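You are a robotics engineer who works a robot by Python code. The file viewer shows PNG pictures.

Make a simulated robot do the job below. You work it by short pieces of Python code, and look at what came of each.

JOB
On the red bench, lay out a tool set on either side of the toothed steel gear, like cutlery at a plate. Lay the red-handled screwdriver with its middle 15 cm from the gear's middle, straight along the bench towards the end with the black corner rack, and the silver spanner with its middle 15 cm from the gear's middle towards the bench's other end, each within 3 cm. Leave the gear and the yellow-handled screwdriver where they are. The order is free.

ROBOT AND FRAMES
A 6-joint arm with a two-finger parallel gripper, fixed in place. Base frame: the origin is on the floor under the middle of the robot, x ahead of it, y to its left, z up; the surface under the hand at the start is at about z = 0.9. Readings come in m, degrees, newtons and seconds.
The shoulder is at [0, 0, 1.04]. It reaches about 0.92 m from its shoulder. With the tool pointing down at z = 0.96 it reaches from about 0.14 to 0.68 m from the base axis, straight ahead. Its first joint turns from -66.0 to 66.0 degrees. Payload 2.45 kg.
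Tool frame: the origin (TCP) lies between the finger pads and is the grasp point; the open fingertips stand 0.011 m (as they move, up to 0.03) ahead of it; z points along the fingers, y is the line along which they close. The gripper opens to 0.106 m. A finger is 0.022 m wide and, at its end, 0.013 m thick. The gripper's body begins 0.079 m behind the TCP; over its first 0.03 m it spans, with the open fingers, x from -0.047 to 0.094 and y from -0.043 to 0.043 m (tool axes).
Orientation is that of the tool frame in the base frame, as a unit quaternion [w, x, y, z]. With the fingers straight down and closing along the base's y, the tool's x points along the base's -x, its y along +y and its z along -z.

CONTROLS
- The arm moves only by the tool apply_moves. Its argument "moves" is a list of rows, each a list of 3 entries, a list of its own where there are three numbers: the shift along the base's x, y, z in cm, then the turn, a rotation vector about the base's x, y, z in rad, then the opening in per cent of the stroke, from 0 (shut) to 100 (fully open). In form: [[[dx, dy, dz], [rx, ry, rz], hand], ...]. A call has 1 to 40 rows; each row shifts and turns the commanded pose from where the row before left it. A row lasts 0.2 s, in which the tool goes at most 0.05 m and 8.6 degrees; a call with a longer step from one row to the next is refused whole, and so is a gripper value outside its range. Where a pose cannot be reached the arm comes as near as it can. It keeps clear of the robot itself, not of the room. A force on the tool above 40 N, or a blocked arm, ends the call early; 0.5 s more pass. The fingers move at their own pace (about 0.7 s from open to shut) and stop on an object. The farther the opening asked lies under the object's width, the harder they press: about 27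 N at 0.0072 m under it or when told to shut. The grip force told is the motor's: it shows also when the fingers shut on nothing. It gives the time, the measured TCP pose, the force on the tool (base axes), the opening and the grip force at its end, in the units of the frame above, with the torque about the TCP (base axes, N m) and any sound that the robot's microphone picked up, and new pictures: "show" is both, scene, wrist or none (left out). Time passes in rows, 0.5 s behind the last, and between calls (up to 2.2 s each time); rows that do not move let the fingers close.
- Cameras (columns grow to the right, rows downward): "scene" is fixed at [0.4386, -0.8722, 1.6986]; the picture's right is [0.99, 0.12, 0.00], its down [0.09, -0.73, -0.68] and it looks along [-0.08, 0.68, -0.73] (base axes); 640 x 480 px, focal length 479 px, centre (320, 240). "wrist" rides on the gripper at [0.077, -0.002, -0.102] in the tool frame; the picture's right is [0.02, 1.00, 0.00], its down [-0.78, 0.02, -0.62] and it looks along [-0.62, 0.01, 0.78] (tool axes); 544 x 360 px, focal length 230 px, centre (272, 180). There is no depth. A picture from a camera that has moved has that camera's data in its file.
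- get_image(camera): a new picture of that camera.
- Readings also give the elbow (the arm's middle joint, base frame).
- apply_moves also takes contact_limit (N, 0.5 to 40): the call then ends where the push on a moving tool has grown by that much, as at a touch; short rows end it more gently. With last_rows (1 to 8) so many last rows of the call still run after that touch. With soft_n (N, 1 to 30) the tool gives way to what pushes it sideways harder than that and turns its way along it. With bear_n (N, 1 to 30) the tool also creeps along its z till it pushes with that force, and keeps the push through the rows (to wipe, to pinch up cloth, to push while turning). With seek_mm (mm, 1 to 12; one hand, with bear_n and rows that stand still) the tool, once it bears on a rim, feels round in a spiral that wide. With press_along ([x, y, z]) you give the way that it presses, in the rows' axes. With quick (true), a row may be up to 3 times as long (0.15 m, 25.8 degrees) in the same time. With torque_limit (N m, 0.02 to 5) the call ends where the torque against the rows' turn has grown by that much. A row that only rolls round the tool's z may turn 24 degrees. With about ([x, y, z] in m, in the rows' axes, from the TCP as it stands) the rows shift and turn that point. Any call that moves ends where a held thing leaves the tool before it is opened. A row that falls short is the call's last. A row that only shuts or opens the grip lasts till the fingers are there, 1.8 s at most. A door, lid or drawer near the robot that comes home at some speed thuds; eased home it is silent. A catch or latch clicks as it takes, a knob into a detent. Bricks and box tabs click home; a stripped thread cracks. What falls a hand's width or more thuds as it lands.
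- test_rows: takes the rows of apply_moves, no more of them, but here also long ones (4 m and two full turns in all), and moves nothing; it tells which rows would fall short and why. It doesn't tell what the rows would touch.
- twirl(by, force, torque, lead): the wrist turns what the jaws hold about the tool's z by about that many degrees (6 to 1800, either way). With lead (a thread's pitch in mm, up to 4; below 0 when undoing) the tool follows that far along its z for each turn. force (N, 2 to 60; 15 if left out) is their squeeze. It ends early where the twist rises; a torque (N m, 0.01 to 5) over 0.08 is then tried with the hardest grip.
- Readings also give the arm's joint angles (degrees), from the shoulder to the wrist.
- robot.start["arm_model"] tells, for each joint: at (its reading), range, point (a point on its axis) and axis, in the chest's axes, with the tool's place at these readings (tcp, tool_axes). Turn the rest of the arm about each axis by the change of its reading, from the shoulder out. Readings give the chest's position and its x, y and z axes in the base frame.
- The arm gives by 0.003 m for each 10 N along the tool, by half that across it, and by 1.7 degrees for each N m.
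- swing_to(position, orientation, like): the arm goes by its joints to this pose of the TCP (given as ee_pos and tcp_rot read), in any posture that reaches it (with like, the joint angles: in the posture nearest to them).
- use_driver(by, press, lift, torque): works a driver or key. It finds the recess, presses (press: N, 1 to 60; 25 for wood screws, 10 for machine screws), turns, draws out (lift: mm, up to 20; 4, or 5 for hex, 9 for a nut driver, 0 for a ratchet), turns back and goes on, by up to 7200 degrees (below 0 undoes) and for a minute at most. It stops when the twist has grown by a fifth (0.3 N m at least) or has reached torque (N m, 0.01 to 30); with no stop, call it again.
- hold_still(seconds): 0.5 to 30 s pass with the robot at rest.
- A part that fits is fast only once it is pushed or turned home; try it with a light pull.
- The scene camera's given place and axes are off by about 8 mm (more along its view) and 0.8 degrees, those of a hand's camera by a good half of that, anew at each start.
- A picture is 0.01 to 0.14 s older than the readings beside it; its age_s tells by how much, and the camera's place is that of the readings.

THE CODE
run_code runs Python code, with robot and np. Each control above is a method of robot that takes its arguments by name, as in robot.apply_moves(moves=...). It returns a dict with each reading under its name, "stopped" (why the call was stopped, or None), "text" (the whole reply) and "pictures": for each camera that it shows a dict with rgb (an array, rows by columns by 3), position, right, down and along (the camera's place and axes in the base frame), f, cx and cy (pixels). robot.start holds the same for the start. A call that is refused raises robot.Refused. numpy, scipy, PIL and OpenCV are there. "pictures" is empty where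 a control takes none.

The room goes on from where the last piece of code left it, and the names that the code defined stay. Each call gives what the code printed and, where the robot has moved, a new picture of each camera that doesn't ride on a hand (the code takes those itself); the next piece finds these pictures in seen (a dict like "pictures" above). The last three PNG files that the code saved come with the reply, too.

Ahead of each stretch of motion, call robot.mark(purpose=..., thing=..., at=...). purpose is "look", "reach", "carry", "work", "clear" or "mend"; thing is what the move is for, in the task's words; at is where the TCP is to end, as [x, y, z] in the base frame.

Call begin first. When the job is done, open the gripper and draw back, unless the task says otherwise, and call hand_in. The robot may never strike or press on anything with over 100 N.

Request:
begin()

```text
The code runs in /workdir/runs/start0.
time: 0.0
ee_pos: [0.3244, 0.0604, 1.1326]
tcp_rot: [0.001, 0.0, 1.0, 0.0]
force: [-1.2, -1.4, 0.3]
moment: [-0.01, 0.0, 0.02]
finger_gap: 0.106
gripper_force: 0.0
joint angles: [-10.4, -10.7, 0.0, 87.5, -0.1, 89.9, 10.5]
elbow: [-0.057, -0.0092, 1.3471]
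chest position: [-0.0001, 0.0003, 1.0396]
chest axes: [[1.0, -0.0002, 0.0], [0.0002, 1.0, 0.0], [0.0, 0.0, 1.0]]
at 0 s; pictures: scene
```

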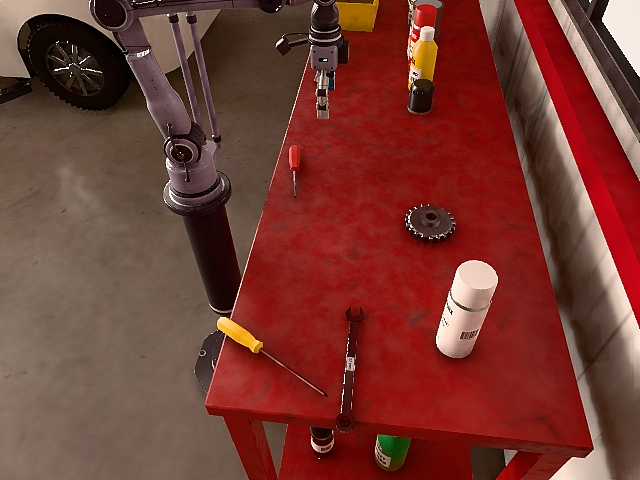

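```python
from PIL import Image
import cv2
print({k:v for k,v in robot.start.items() if k not in ('pictures',)})
s=robot.get_image(camera='scene'); w=robot.get_image(camera='wrist')
print(s.keys())
S0=s['pictures']['scene']; W0=w['pictures']['wrist']
for p in (S0,W0): print({k:v for k,v in p.items() if k!='rgb'})
Image.fromarray(S0['rgb']).resize((1600,1200),Image.LANCZOS).save('s0.png')
Image.fromarray(W0['rgb']).resize((1360,900),Image.LANCZOS).save('w0.png')
```

```text
{'stopped': None, 'text': 'time: 0.0\nee_pos: [0.3244, 0.0604, 1.1326]\ntcp_rot: [0.001, 0.0, 1.0, 0.0]\nforce: [-1.2, -1.4, 0.3]\nmoment: [-0.01, 0.0, 0.02]\nfinger_gap: 0.106\ngripper_force: 0.0\njoint angles: [-10.4, -10.7, 0.0, 87.5, -0.1, 89.9, 10.5]\nelbow: [-0.057, -0.0092, 1.3471]\nchest position: [-0.0001, 0.0003, 1.0396]\nchest axes: [[1.0, -0.0002, 0.0], [0.0002, 1.0, 0.0], [0.0, 0.0, 1.0]]', 'time': 0.0, 'ee_pos': [0.3244, 0.0604, 1.1326], 'tcp_rot': [0.001, 0.0, 1.0, 0.0], 'force': [-1.2, -1.4, 0.3], 'moment': [-0.01, 0.0, 0.02], 'finger_gap': 0.106, 'gripper_force': 0.0, 'joint angles': [-10.4, -10.7, 0.0, 87.5, -0.1, 89.9, 10.5], 'elbow': [-0.057, -0.0092, 1.3471], 'chest position': [-0.0001, 0.0003, 1.0396], 'chest axes': [[1.0, -0.0002, 0.0], [0.0002, 1.0, 0.0], [0.0, 0.0, 1.0]], 'arm_model': {'at': [-10.42, -10.71, 0.0, 87.48, -0.06, 89.91, 10.46], 'range': [[-64.0, 64.0], [-52.0, 84.0], [0.0, 0.0], [28.0, 167.0], [-164.0, 164.0], [-115.0, 115.0], [-172.0, 172.0]], 'point': [[0.0, 0.0, -0.115], [0.0, 0.0, 0.0], [-0.0171, -0.0031, 0.092], [-0.057, -0.0105, 0.3066], [0.2259, 0.0415, 0.3192], [0.3243, 0.0596, 0.3192], [0.3244, 0.0596, 0.2552]], 'axis': [[0.0, 0.0, -1.0], [0.0, 0.0, 0.0], [0.0, 0.0, 0.0], [0.0, 0.0, 0.0], [0.9835, 0.1808, 0.0], [-0.1808, 0.9835, -0.0011], [0.0018, -0.0007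, -1.0]], 'slides': [False, False, False, False, False, False, False], 'tcp': [0.3247, 0.0595, 0.0932], 'tool_axes': [[-1.0, 0.0008, -0.0018], [0.0008, 1.0, -0.0007], [0.0018, -0.0007, -1.0]]}}
dict_keys(['stopped', 'text', 'taken', 'pictures'])
{'position': array([ 0.4386, -0.8722,  1.6986]), 'right': array([0.9932, 0.1162, 0.    ]), 'down': array([ 0.085 , -0.7261, -0.6823]), 'along': array([-0.0793,  0.6777, -0.7311]), 'f': 479.0, 'cx': 320.0, 'cy': 240.0, 'age_s': 0.045}
{'position': array([0.2479, 0.0587, 1.2356]), 'right': array([-0.0204,  0.9998, -0.0011]), 'down': array([0.7817, 0.0166, 0.6234]), 'along': array([ 0.6233,  0.0119, -0.7819]), 'f': 230.4, 'cx': 272.0, 'cy': 180.0, 'age_s': 0.032}
at 0 s; pictures: s0.png, w0.png
```

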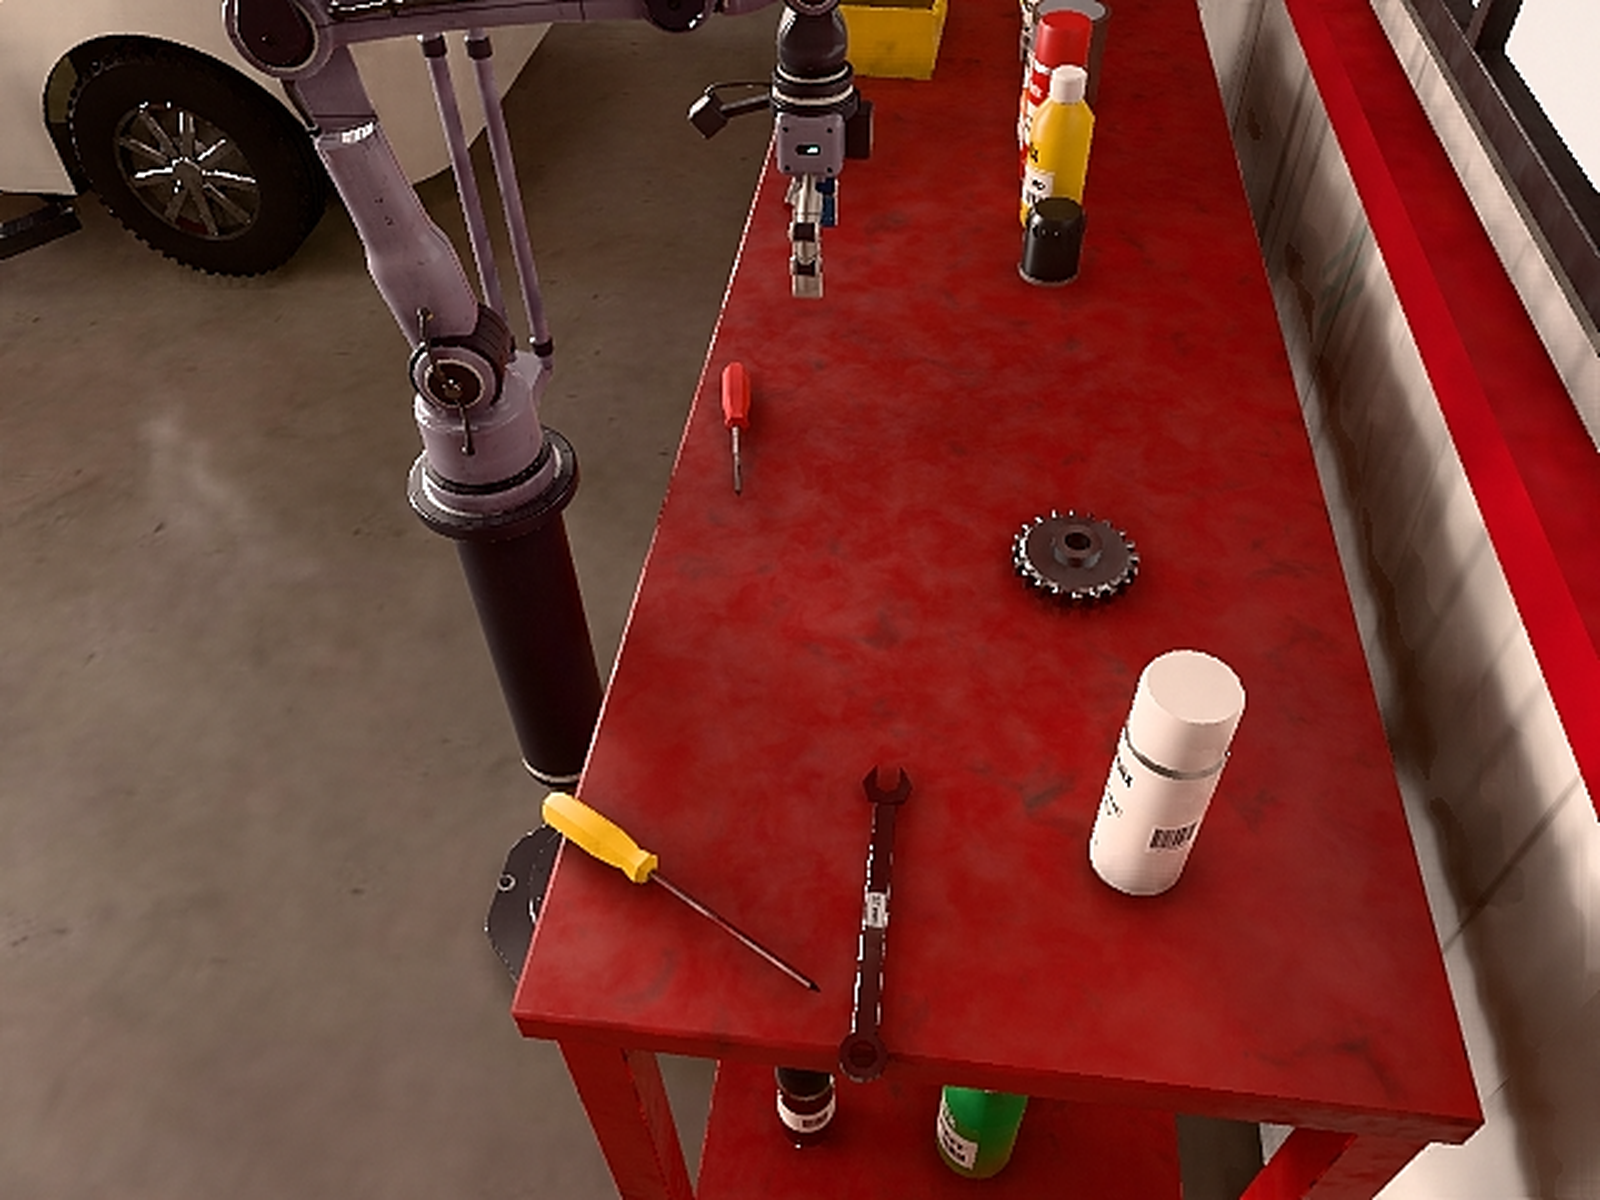

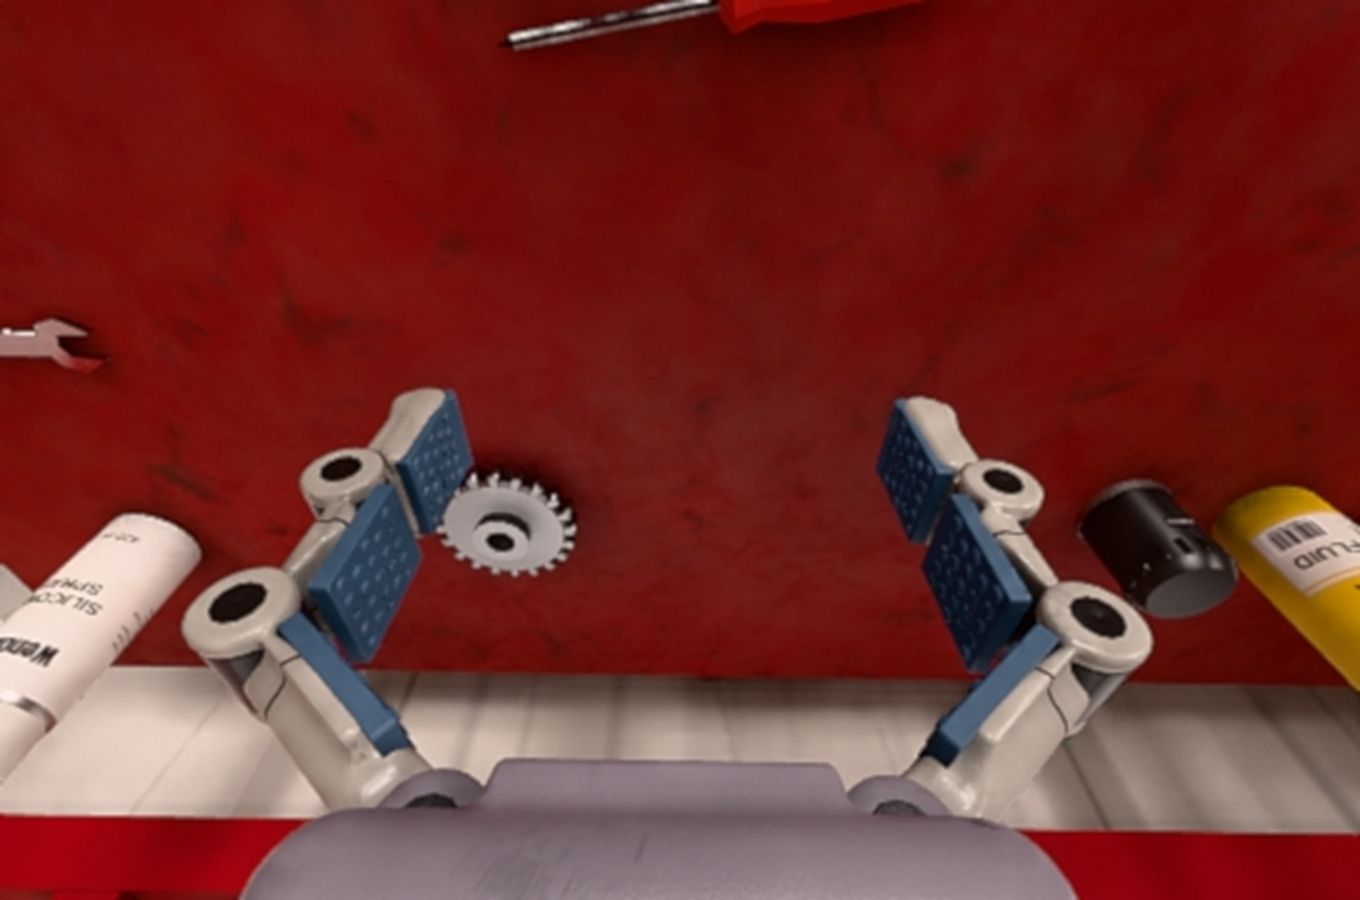

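```python
def ray(p,u,v):
    d=np.array(p['along'])+np.array(p['right'])*(u-p['cx'])/p['f']+np.array(p['down'])*(v-p['cy'])/p['f']
    return np.array(p['position']),d/np.linalg.norm(d)
def onz(p,u,v,z):
    o,d=ray(p,u,v); return o+d*(z-o[2])/d[2]
def proj(p,X):
    r=np.array(X)-p['position']; a=r@p['along']
    return np.array([p['cx']+p['f']*(r@p['right'])/a,p['cy']+p['f']*(r@p['down'])/a])
def tri(obs):
    A=np.zeros((3,3));b=np.zeros(3)
    for p,u,v in obs:
        o,d=ray(p,u,v);M=np.eye(3)-np.outer(d,d);A+=M;b+=M@o
    X=np.linalg.solve(A,b)
    return X,[np.round(proj(p,X)-[u,v],1) for p,u,v in obs]
def crop(p,x0,y0,x1,y1,k,name,gam=1):
    im=p['rgb'][y0:y1,x0:x1]
    im=(255*(im/255.)**gam).astype(np.uint8)
    Image.fromarray(im).resize(((x1-x0)*k,(y1-y0)*k),Image.BICUBIC).save(name)
np.set_printoptions(precision=4,suppress=True)
k=2.5
print('sd tip',tri([(S0,738/k,495/k),(W0,500/k,44/k)]))
print('gear hole',tri([(S0,1077/k,541/k),(W0,499/k,541/k)]))
print('spanner jaw',tri([(S0,903/k,767/k),(W0,106/k,361/k)]),tri([(S0,876/k,767/k),(W0,88/k,333/k)]))
for n,(u,v) in dict(c1=(513,1014),c2=(1483,1122),e1=(775,135),e2=(1198,0),e1b=(660,520),sdtip=(738,495),sdend=(735,363),gear=(1076,556),sp1=(889,767),sp2=(861,1080),can=(1135,860),y1=(548,805),y2=(820,990),filt=(1050,265)).items():
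    print(n,onz(S0,u/k,v/k,0.9))
print(onz(W0,130/k,665/k,0.9),onz(W0,1340/k,686/k,0.9))
crop(S0,270,130,330,210,12,'a.png',0.7);crop(S0,310,295,390,445,8,'b.png',0.7);crop(S0,395,190,470,255,12,'c.png',0.7)
```

```text
sd tip (array([ 0.2733, -0.0209,  0.9205]), [array([-2.2,  0.1]), array([1.7, 5.5])])
gear hole (array([ 0.5912, -0.0716,  0.9354]), [array([-3.2,  2.6]), array([1.9, 4.3])])
spanner jaw (array([ 0.4505, -0.3121,  0.9059]), [array([-2.7,  0.8]), array([2.3, 3.2])]) (array([ 0.43  , -0.313 ,  0.9044]), [array([-2.3,  0.6]), array([2.1, 2.8])])
c1 [ 0.2008 -0.5428  0.9   ]
c2 [ 0.8456 -0.5403  0.9   ]
e1 [0.2107 0.7677 0.9   ]
e2 [0.8658 1.3439 0.9   ]
e1b [ 0.2043 -0.042   0.9   ]
sdtip [0.2742 0.0026 0.9   ]
sdend [0.2376 0.2199 0.9   ]
gear [ 0.6043 -0.0452  0.9   ]
sp1 [ 0.4448 -0.3067  0.9   ]
sp2 [ 0.4429 -0.5601  0.9   ]
can [ 0.6357 -0.3703  0.9   ]
y1 [ 0.1808 -0.374   0.9   ]
y2 [ 0.4093 -0.501   0.9   ]
filt [0.5927 0.4658 0.9   ]
[ 0.8201 -0.5147  0.9   ] [0.8331 0.7991 0.9   ]
at 0 s; pictures: a.png, b.png, c.png
```

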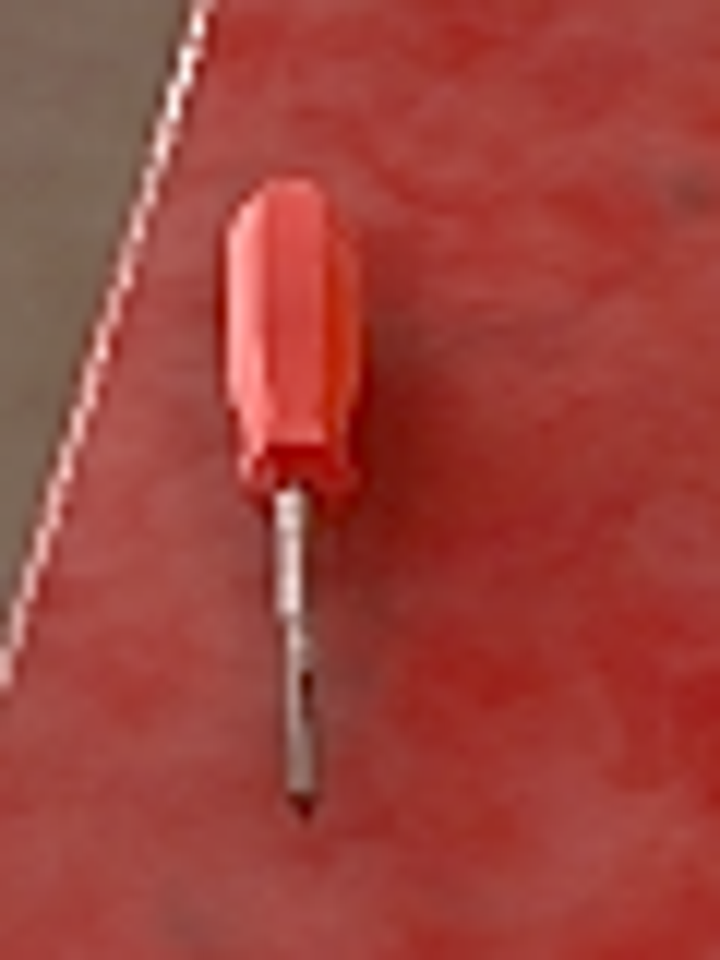

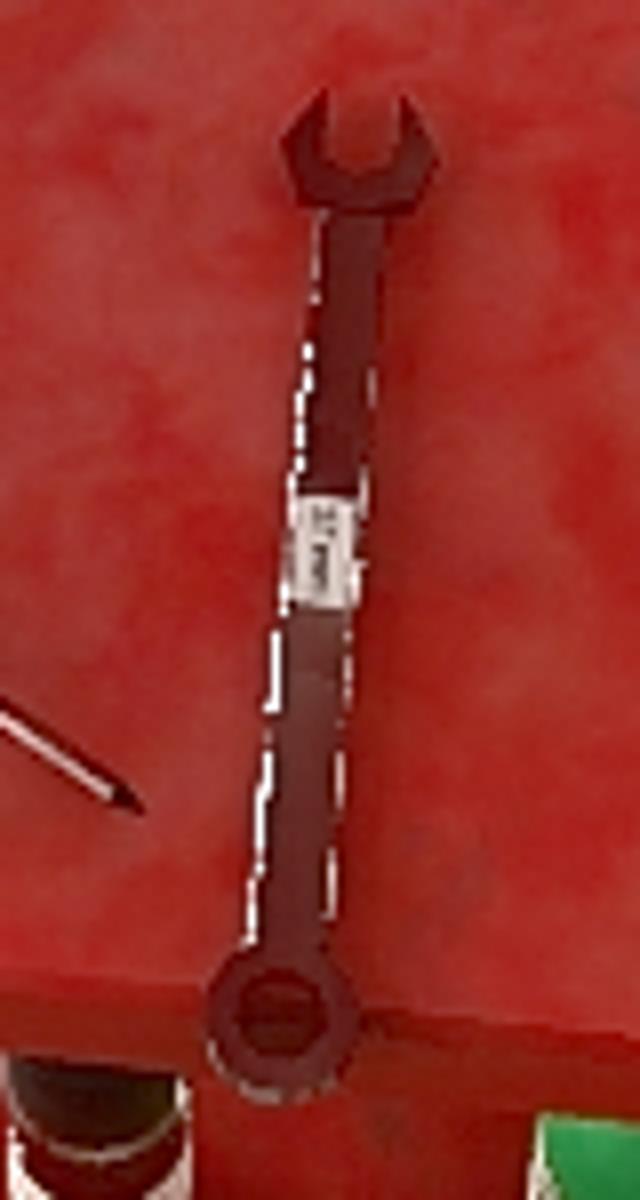

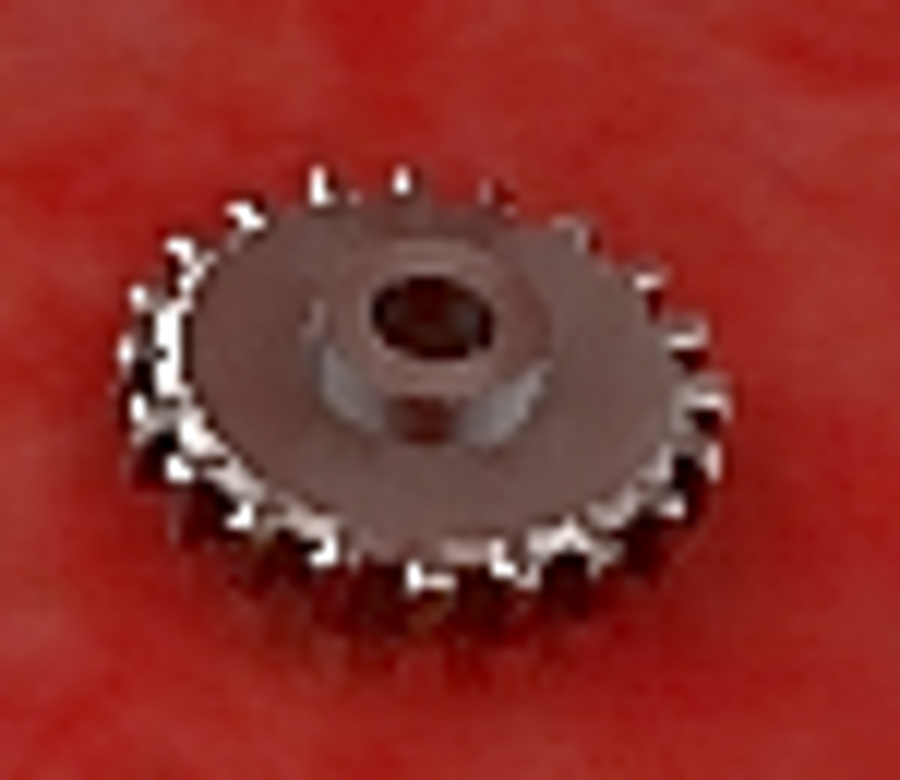

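```python
crop(S0,300,0,640,130,4,'a.png',0.6);crop(S0,400,330,640,480,6,'b.png',0.6);crop(S0,265,0,365,130,9,'c.png',0.7)
print(proj(S0,[0.3244,0.0604,1.1326]),proj(S0,[0.3244,0.0604-0.053,1.1326-0.011]),proj(S0,[0.3244,0.0604+0.053,1.1326-0.011]))
for z in (0,0.85,0.925,1.04): print(z,proj(S0,[0,0,z])*2.5)
```

```text
[317.7045 103.4647] [314.7698 121.208 ] [320.4809  95.4232]
0 [585.6818 913.1214]
0.85 [478.8161 511.9992]
0.925 [464.0347 456.5169]
1.04 [438.5268 360.7725]
at 0 s; pictures: a.png, b.png, c.png
```

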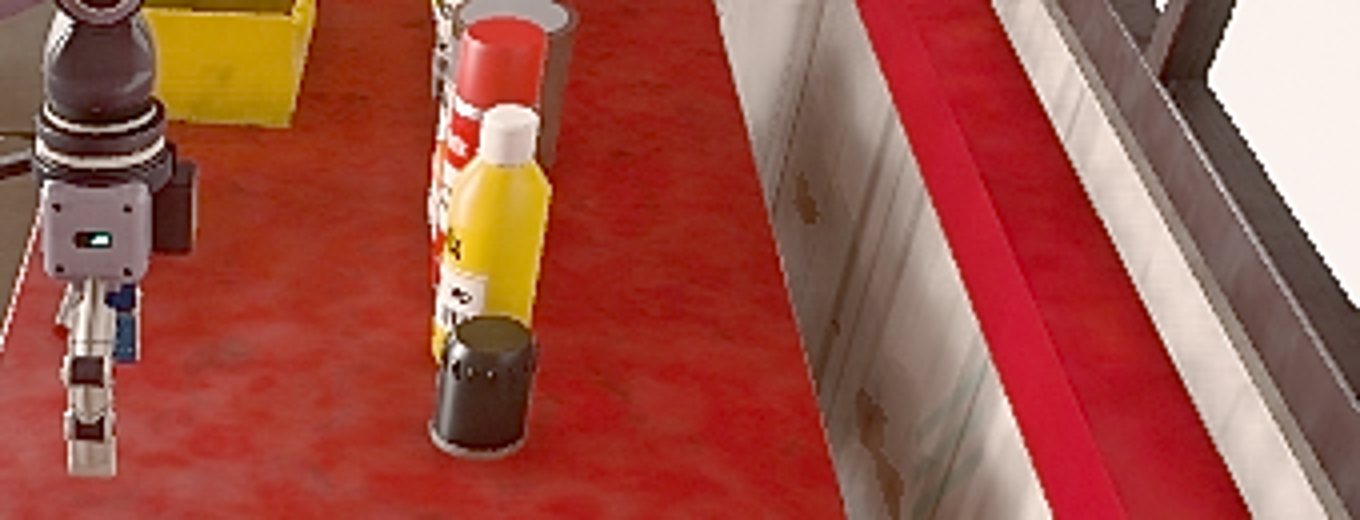

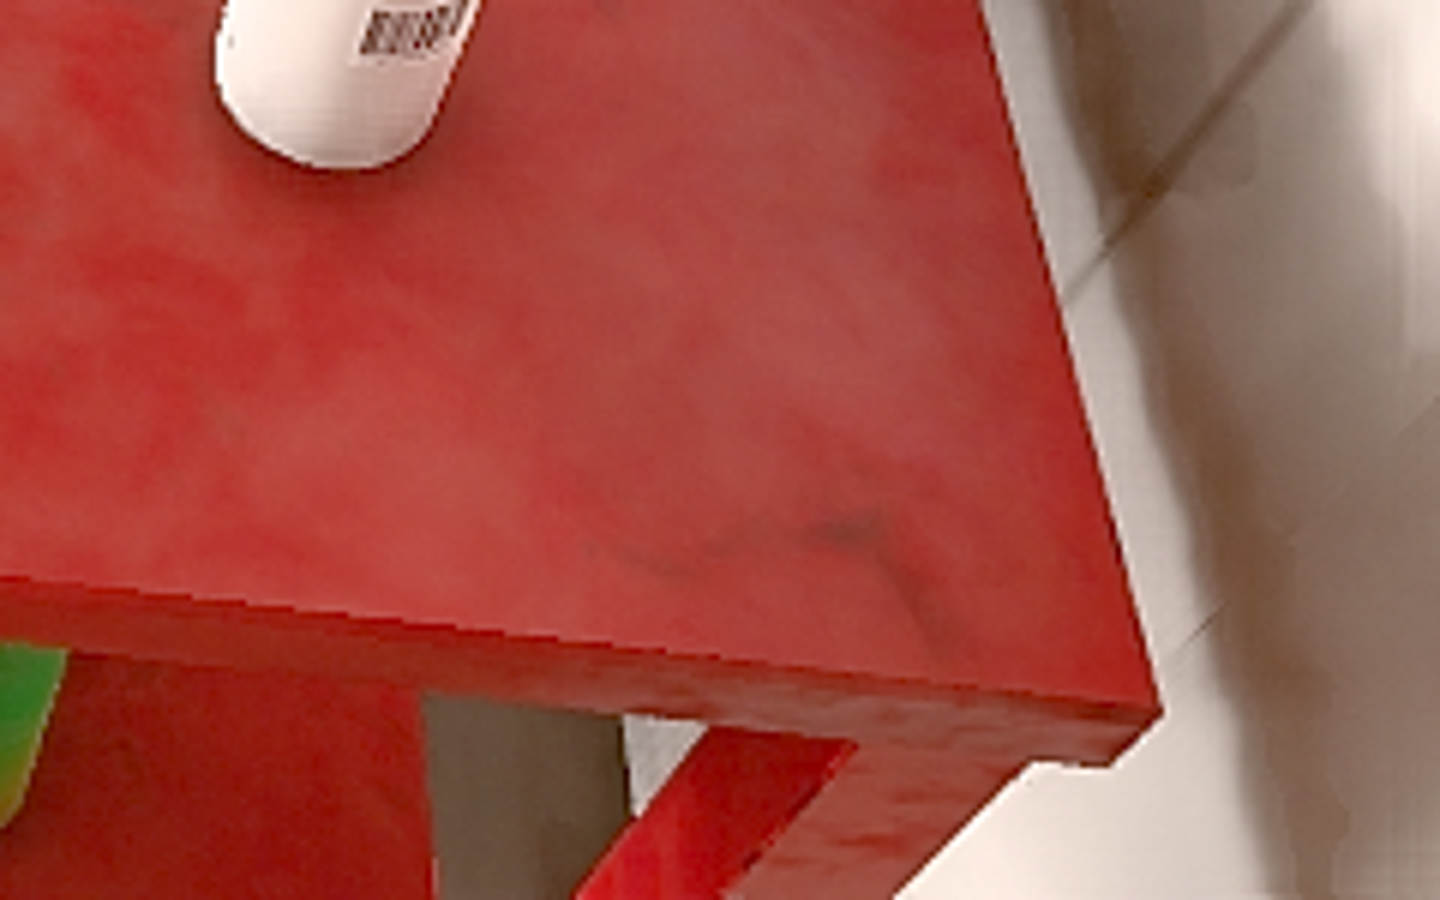

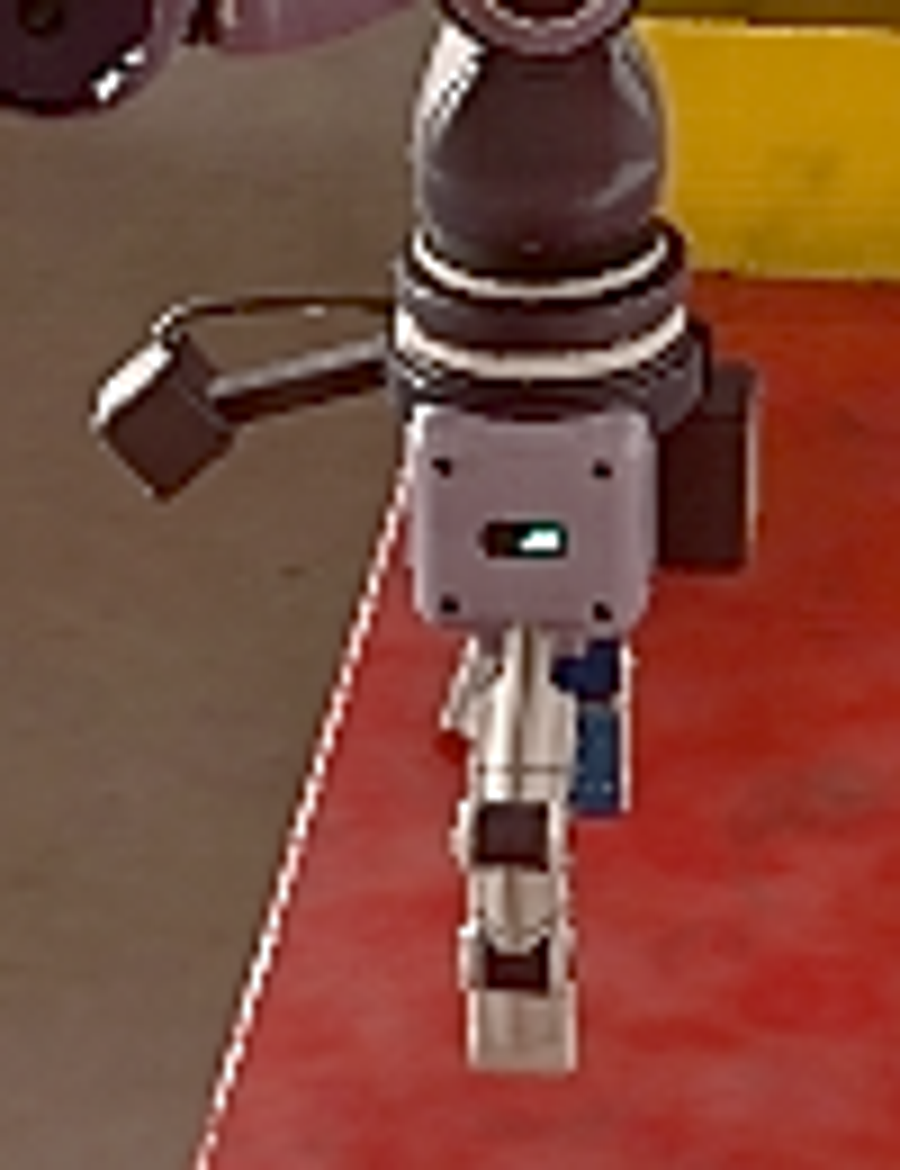

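```python
from scipy.spatial.transform import Rotation as Rot
def rotcam(p,rv,dp=(0,0,0)):
    M=np.array([p['right'],p['down'],p['along']]).T
    M2=M@Rot.from_rotvec(rv).as_matrix()
    q=dict(p);q['right'],q['down'],q['along']=M2.T;q['position']=np.array(p['position'])+M@np.array(dp);return q
Sc=rotcam(S0,[-3.7/479/1.08,-8.3/479,0])
print(proj(Sc,[0.3244,0.0604-0.056,1.1326-0.011]),proj(Sc,[0.3244,0.0604+0.053,1.1326-0.011]))
print('sd tip',tri([(Sc,738/k,495/k),(W0,500/k,44/k)]))
print('gear hole',tri([(Sc,1077/k,541/k),(W0,499/k,541/k)]))
print('spanner jaw',tri([(Sc,903/k,767/k),(W0,106/k,361/k)]),tri([(Sc,876/k,767/k),(W0,88/k,333/k)]))
for n,(u,v,z) in dict(tip=(303,815,.91),neck=(292,485,.914),end=(292,200,.914)).items(): print(n,onz(Sc,270+u/12,130+v/12,z))
print(onz(W0,500/k,44/k,.91),onz(W0,720/k,3/k,.914))
def Rq(q): return Rot.from_quat([q[1],q[2],q[3],q[0]])
cur=dict(p=np.array(robot.start['ee_pos']),yaw=0.,h=100.)
def path(wps,vmax=0.035,wmax=7.5,start=None,nmin=3):
    """wps: list of (xyz,yaw,hand): control points of a smooth (B-spline) path from the current commanded pose"""
    from scipy.interpolate import BSpline
    st=start or cur
    C=np.array([[*st['p'],st['yaw'],st['h']]]+[[*p,y,h] for p,y,h in wps],float)
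    n=len(C);d=min(2,n-1)
    t=np.r_[[0]*d,np.linspace(0,1,n-d+1),[1]*d]
    P=BSpline(t,C,d)(np.linspace(0,1,800))
    D=np.diff(P,axis=0)
    s=np.r_[0,np.cumsum(np.maximum(np.maximum(np.linalg.norm(D[:,:3],axis=1)/vmax,abs(D[:,3])/wmax),1e-9))]
    N=max(nmin,int(np.ceil(s[-1]+2)))
    w=np.ones(N);w[0]=w[-1]=1/3
    if N>3: w[1]=w[-2]=2/3
    ss=np.r_[0,np.cumsum(w)]/w.sum()*s[-1]
    Q=np.array([np.interp(ss,s,P[:,i]) for i in range(5)]).T
    rows=[[[float(x) for x in (b[:3]-a[:3])*100],[0,0,float(np.radians(b[3]-a[3]))],float(np.clip(b[4],0,100))] for a,b in zip(Q[:-1],Q[1:])]
    return rows,dict(p=C[-1,:3],yaw=C[-1,3],h=C[-1,4])
def go(wps,vmax=0.035,wmax=7.5,**kw):
    global cur
    rows,end=path(wps,vmax,wmax)
    r=robot.apply_moves(moves=rows,show='both',**kw)
    cur=end
    if r['stopped']: cur['p']=np.array(r['ee_pos'])
    print(r['text']);return r
rows,_=path([([0.235,0.12,1.10],-65,60),([0.23,0.125,1.0],-80,55)])
print(len(rows),robot.test_rows(moves=rows)['text'])
```

```text
[322.8945 118.3554] [328.7921  91.6523]
sd tip (array([ 0.2637, -0.0249,  0.9129]), [array([ 2.1, -0.2]), array([-1.7, -5.4])])
gear hole (array([ 0.5794, -0.0737,  0.934 ]), [array([ 0.3, -0.2]), array([-0.2, -0.4])])
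spanner jaw (array([ 0.4429, -0.3161,  0.9027]), [array([ 1.5, -0.5]), array([-1.4, -1.8])]) (array([ 0.4224, -0.3172,  0.9012]), [array([ 2. , -0.5]), array([-2. , -2.5])])
tip [ 0.2581 -0.0226  0.91  ]
neck [0.2397 0.0761 0.914 ]
end [0.2231 0.176  0.914 ]
[ 0.2689 -0.0246  0.91  ] [0.2518 0.0761 0.914 ]
13 every row is in reach
at 0 s; pictures: scene
```

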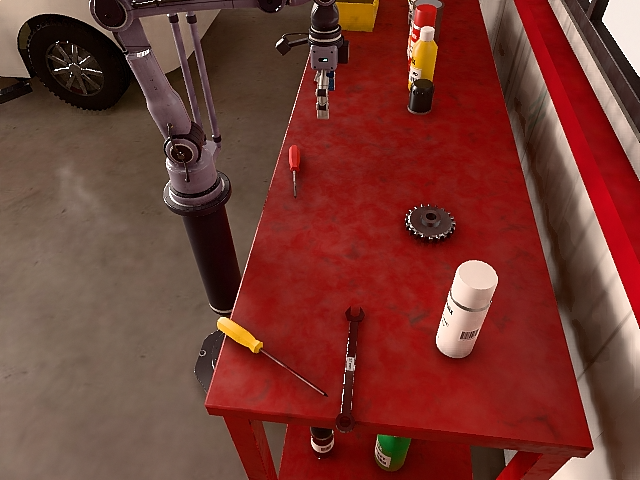

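```python
robot.mark(purpose='reach',thing='red-handled screwdriver',at=[0.241,0.115,0.93])
r=go([([0.245,0.112,1.09],-65,65),([0.241,0.115,0.99],-80.4,55)])
S1=r['pictures']['scene'];W1=r['pictures']['wrist'];R1=r
crop(W1,0,0,544,360,3,'a.png',0.8);crop(S1,240,60,360,210,7,'b.png',0.8)
```

```text
time: 3.1
ee_pos: [0.2399, 0.1142, 0.9914]
tcp_rot: [0.003, 0.646, 0.763, -0.003]
force: [0.0, 0.7, 0.6]
moment: [0.0, 0.02, -0.04]
finger_gap: 0.0597
gripper_force: 0.1
joint angles: [-25.6, -18.0, 0.0, 114.3, -0.3, 90.1, 106.0]
elbow: [-0.0862, -0.0433, 1.3378]
joints allow a turn about the tool's z of: [60.0, -270.0]
chest position: [-0.0001, 0.0003, 1.0396]
chest axes: [[1.0, 0.0, 0.0], [0.0, 1.0, 0.0], [0.0, 0.0, 1.0]]
at 3 s; pictures: scene, a.png, b.png
```

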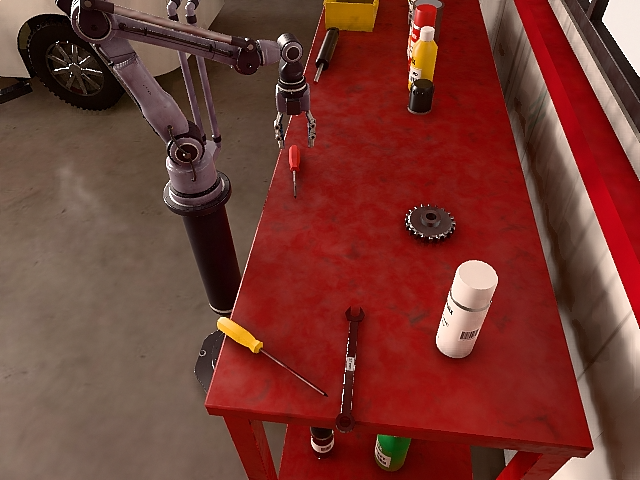

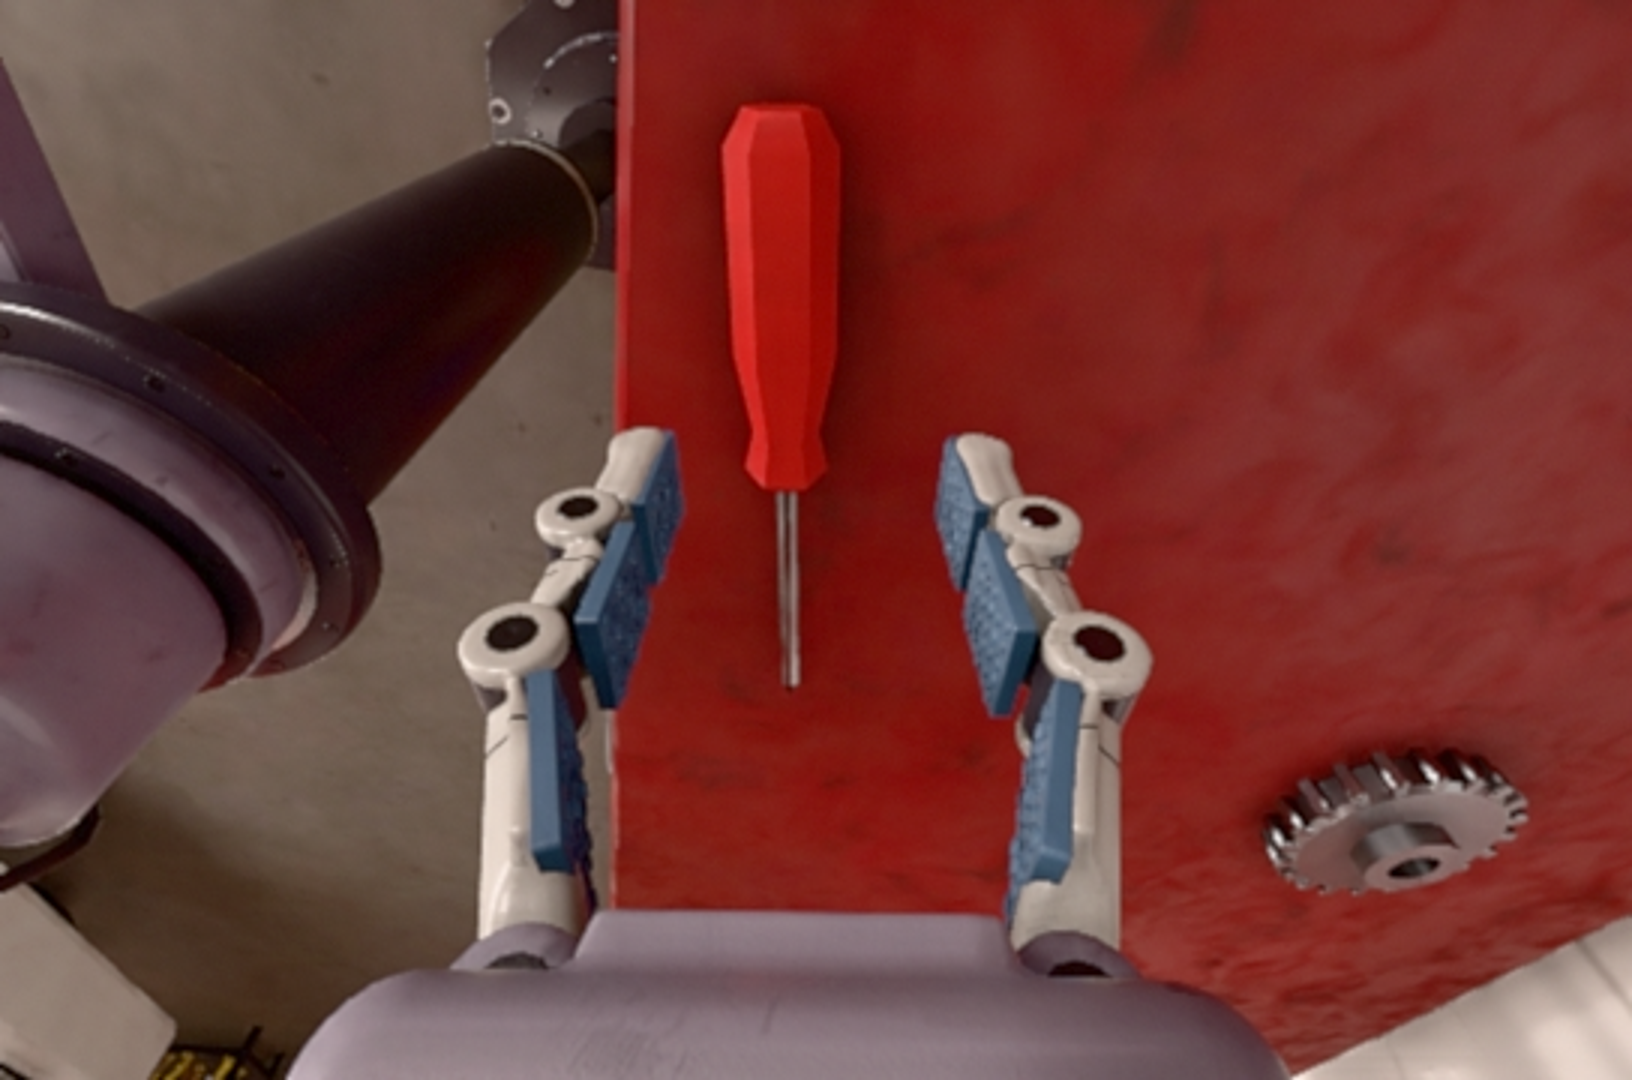

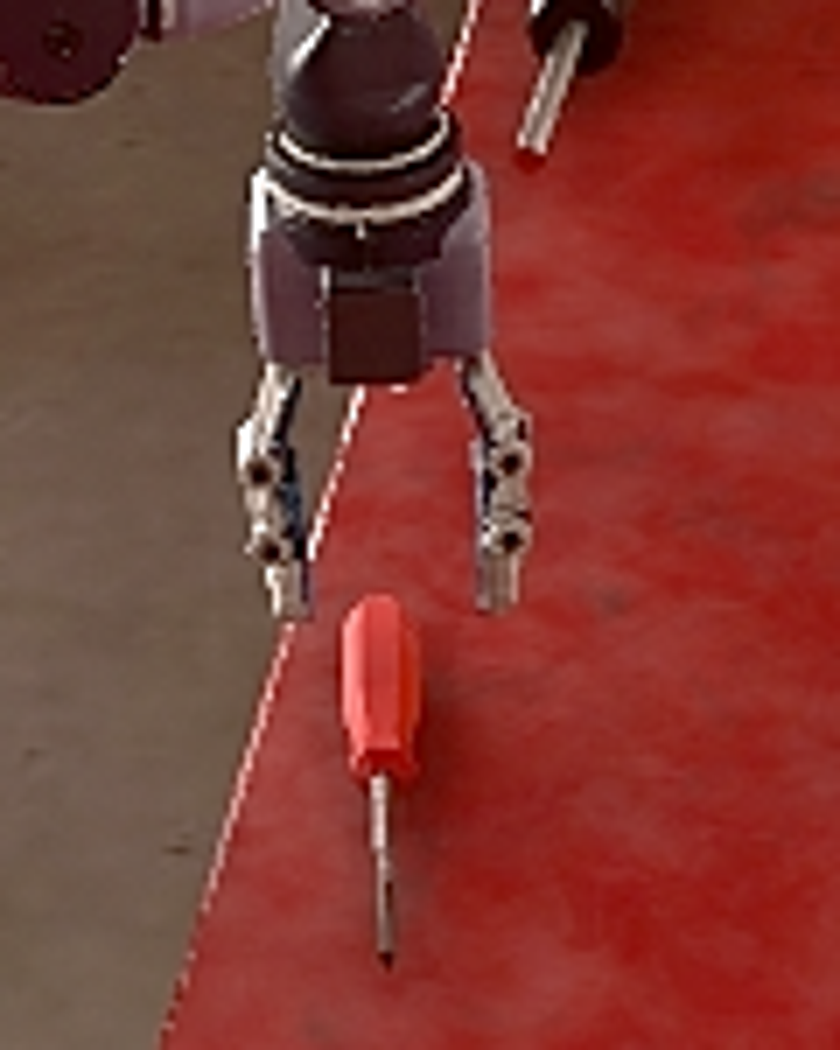

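```python
from scipy.optimize import least_squares
R0=robot.start
# world features: name -> list of (cam, kind, u, v)
F={'tip':[(S0,'s',270+303/12,130+815/12),(W0,'w',500/2.5,44/2.5),(W1,'w',790/3,692/3)],
   'hole':[(S0,'s',395+433/12,190+317/12),(W0,'w',499/2.5,541/2.5),(W1,'w',1414/3,867/3)],
   'jawA':[(S0,'s',310+404/8,295+92/8),(W0,'w',106/2.5,361/2.5)],
   'jawB':[(S0,'s',310+326/8,295+89/8),(W0,'w',88/2.5,333/2.5)],
   'necktop':[(S0,'s',270+293/12,130+443/12),(W1,'w',786/3,489/3)],
   'shtop':[(S0,'s',270+294/12,130+205/12),(W1,'w',779/3,152/3)]}
# tool features: (cam,kind,reading,name,sx,sy,u,v)
T=[(W0,'w',R0,'t0',1,-1,453/2.5,391/2.5),(W0,'w',R0,'t0',-1,-1,473/2.5,462/2.5),(W0,'w',R0,'t0',1,1,897/2.5,399/2.5),(W0,'w',R0,'t0',-1,1,876/2.5,467/2.5),
   (S0,'s',R0,'t0',0,-1,323.1,118.0),(S0,'s',R0,'t0',0,1,328.9,90.5),
   (W1,'w',R1,'t1',1,-1,674/3,432/3),(W1,'w',R1,'t1',-1,-1,686/3,503/3),(W1,'w',R1,'t1',1,1,945/3,437/3),(W1,'w',R1,'t1',-1,1,934/3,507/3),
   (S1,'s',R1,'t1',-1,-1,240+313/7,60+616/7),(S1,'s',R1,'t1',-1,1,240+477/7,60+612/7),
   (W1,'w',R1,'d1',1,-1,577/3,508/3),(W1,'w',R1,'d1',1,1,1040/3,515/3),(S1,'s',R1,'d1',-1,-1,240+270/7,60+550/7),(S1,'s',R1,'d1',-1,1,240+511/7,60+540/7),
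   (W1,'w',R1,'m1',1,-1,512/3,634/3),(W1,'w',R1,'m1',1,1,1098/3,644/3),(S1,'s',R1,'m1',-1,-1,240+260/7,60+471/7),(S1,'s',R1,'m1',-1,1,240+511/7,60+462/7)]
TP={'t0':([.0105,.053,.011],[.001,.0007,.001]),'t1':([.0105,.0298,.025],[.001,.0007,.01]),'d1':([.011,.043,0],[.002,.02,.03]),'m1':([.011,.043,-.03],[.002,.02,.03])}
def ba():
    fn=list(F);tn=list(TP)
    x0=np.r_[np.zeros(12),np.concatenate([tri([(c,u,v) for c,_,u,v in F[n]])[0] for n in fn]),np.concatenate([TP[n][0] for n in tn])]
    def fix(x,c,kd):
        o=0 if kd=='s' else 6
        return rotcam(c,x[o:o+3],x[o+3:o+6])
    def res(x):
        e=[x[0:3]/.01,x[3:6]/np.array([.006,.006,.01]),x[6:9]/.006,x[9:12]/.0035]
        for i,n in enumerate(fn):
            X=x[12+3*i:15+3*i]
            for c,kd,u,v in F[n]: e.append((proj(fix(x,c,kd),X)-[u,v])/0.8)
        o=12+3*len(fn)
        for i,n in enumerate(tn): e.append((x[o+3*i:o+3*i+3]-TP[n][0])/TP[n][1])
        for c,kd,rd,n,sx,sy,u,v in T:
            i=tn.index(n);X=np.array(rd['ee_pos'])+Rq(rd['tcp_rot']).apply(x[o+3*i:o+3*i+3]*[sx,sy,1])
            e.append((proj(fix(x,c,kd),X)-[u,v])/1.0)
        return np.concatenate(e)
    s=least_squares(res,x0,loss='soft_l1',x_scale=0.01);x=s.x
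    sd=np.sqrt(np.diag(np.linalg.inv(s.jac.T@s.jac)))
    print('cam',x[:12],'rms',np.sqrt(np.mean(s.fun**2)),'max',abs(s.fun).max())
    for i,n in enumerate(fn+tn): print(n,x[12+3*i:15+3*i],sd[12+3*i:15+3*i])
    return (lambda c:fix(x,c,'s')),(lambda c:fix(x,c,'w'))
fs,fw=ba()
for n,(u,v) in dict(end=(780,102),l1=(722,150),r1=(840,150),l2=(733,350),r2=(837,350),nl=(745,468),nr=(828,468),tip=(790,692)).items(): print(n,onz(fw(W1),u/3,v/3,.914))
for z in (.89,.9,.91):
    print(z,'edge',onz(fw(W1),620/3,100/3,z),onz(fw(W1),615/3,850/3,z),onz(fs(S0),660/2.5,520/2.5,z),onz(fs(S0),513/2.5,1014/2.5,z),'far',onz(fs(S0),1483/2.5,1122/2.5,z),onz(fw(W0),130/2.5,665/2.5,z),onz(fw(W1),1630/3,915/3,z))
```

```text
cam [-0.0084 -0.019   0.0043 -0.0005  0.0002  0.0037  0.0063 -0.0013 -0.0002
  0.0015 -0.0055 -0.0081] rms 0.49646056416707135 max 2.31888599298582
tip [ 0.2573 -0.0246  0.9113] [0.001  0.0015 0.0023]
hole [ 0.5759 -0.0754  0.9297] [0.0025 0.0022 0.0026]
jawA [ 0.4359 -0.3181  0.9022] [0.0022 0.0032 0.0028]
jawB [ 0.4163 -0.3188  0.9011] [0.0021 0.0031 0.0028]
necktop [0.2384 0.0801 0.9198] [0.0008 0.0015 0.0023]
shtop [0.2221 0.1694 0.9149] [0.0006 0.0008 0.003 ]
t0 [0.0108 0.0532 0.011 ] [0.0004 0.0005 0.001 ]
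t1 [0.0097 0.0299 0.0305] [0.0004 0.0004 0.0013]
d1 [ 0.0113  0.0428 -0.0012] [0.0016 0.001  0.0025]
m1 [ 0.0111  0.0435 -0.0334] [0.0017 0.0011 0.002 ]
end [0.2207 0.179  0.914 ]
l1 [0.209  0.1671 0.914 ]
r1 [0.2359 0.1722 0.914 ]
l2 [0.217  0.1191 0.914 ]
r2 [0.2452 0.1245 0.914 ]
nl [0.2251 0.0815 0.914 ]
nr [0.2504 0.0864 0.914 ]
tip [ 0.2565 -0.022   0.914 ]
0.89 edge [0.1803 0.1691 0.89  ] [ 0.1827 -0.2138  0.89  ] [ 0.1821 -0.0477  0.89  ] [ 0.1818 -0.548   0.89  ] far [ 0.8278 -0.5433  0.89  ] [ 0.825  -0.5312  0.89  ] [ 0.8466 -0.1713  0.89  ]
0.9 edge [0.1825 0.1706 0.9   ] [ 0.1848 -0.1937  0.9   ] [ 0.1852 -0.0579  0.9   ] [ 0.185 -0.552  0.9  ] far [ 0.823  -0.5474  0.9   ] [ 0.8082 -0.5142  0.9   ] [ 0.8164 -0.1533  0.9   ]
0.91 edge [0.1847 0.172  0.91  ] [ 0.1869 -0.1737  0.91  ] [ 0.1884 -0.0681  0.91  ] [ 0.1882 -0.556   0.91  ] far [ 0.8181 -0.5514  0.91  ] [ 0.7913 -0.4973  0.91  ] [ 0.7862 -0.1353  0.91  ]
at 3 s; pictures: none, as the robot has not moved
```

```python
robot.mark(purpose='reach',thing='red-handled screwdriver',at=[0.2305,0.128,0.932])
rows,end=path([([0.2305,0.128,0.965],-80,52),([0.2305,0.128,0.932],-80,48)],vmax=0.02)
r=robot.apply_moves(moves=rows,show='both');cur=end;print(r['text'])
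S2=r['pictures']['scene'];W2=r['pictures']['wrist'];R2=r
crop(W2,100,0,444,360,3,'a.png',0.8)
if not r['stopped'] and abs(r['force'][2])<5:
    r=robot.apply_moves(moves=[[[0,0,0],[0,0,0],15]],show='both');cur['h']=15;print(r['text'])
    S3=r['pictures']['scene'];W3=r['pictures']['wrist'];R3=r
    crop(W3,100,0,444,360,3,'b.png',0.8);crop(S3,240,60,360,210,7,'c.png',0.8)
```

```text
time: 5.0
ee_pos: [0.2304, 0.1255, 0.9312]
tcp_rot: [0.001, 0.641, 0.767, -0.001]
force: [0.1, 1.1, -0.2]
moment: [-0.02, 0.0, 0.01]
finger_gap: 0.0494
gripper_force: 0.1
joint angles: [-28.8, -10.0, 0.0, 130.9, -0.1, 90.1, 108.7]
elbow: [-0.0477, -0.0266, 1.3483]
joints allow a turn about the tool's z of: [60.0, -280.0]
chest position: [-0.0001, 0.0003, 1.0396]
chest axes: [[1.0, 0.0, 0.0], [0.0, 1.0, 0.0], [0.0, 0.0, 1.0]]
time: 5.5
ee_pos: [0.2304, 0.1255, 0.9313]
tcp_rot: [0.001, 0.641, 0.767, -0.001]
force: [0.0, -0.4, 1.1]
mean force: [0.11, 0.11, 0.7]
moment: [0.0, -0.03, -0.04]
finger_gap: 0.0287
gripper_force: 27.0
joint angles: [-28.9, -10.1, 0.0, 130.9, -0.2, 90.0, 108.8]
elbow: [-0.0477, -0.0266, 1.3483]
joints allow a turn about the tool's z of: [60.0, -280.0]
chest position: [-0.0001, 0.0003, 1.0396]
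chest axes: [[1.0, 0.0, 0.0], [0.0, 1.0, 0.0], [0.0, 0.0, 1.0]]
at 6 s; pictures: scene, a.png, b.png, c.png
```

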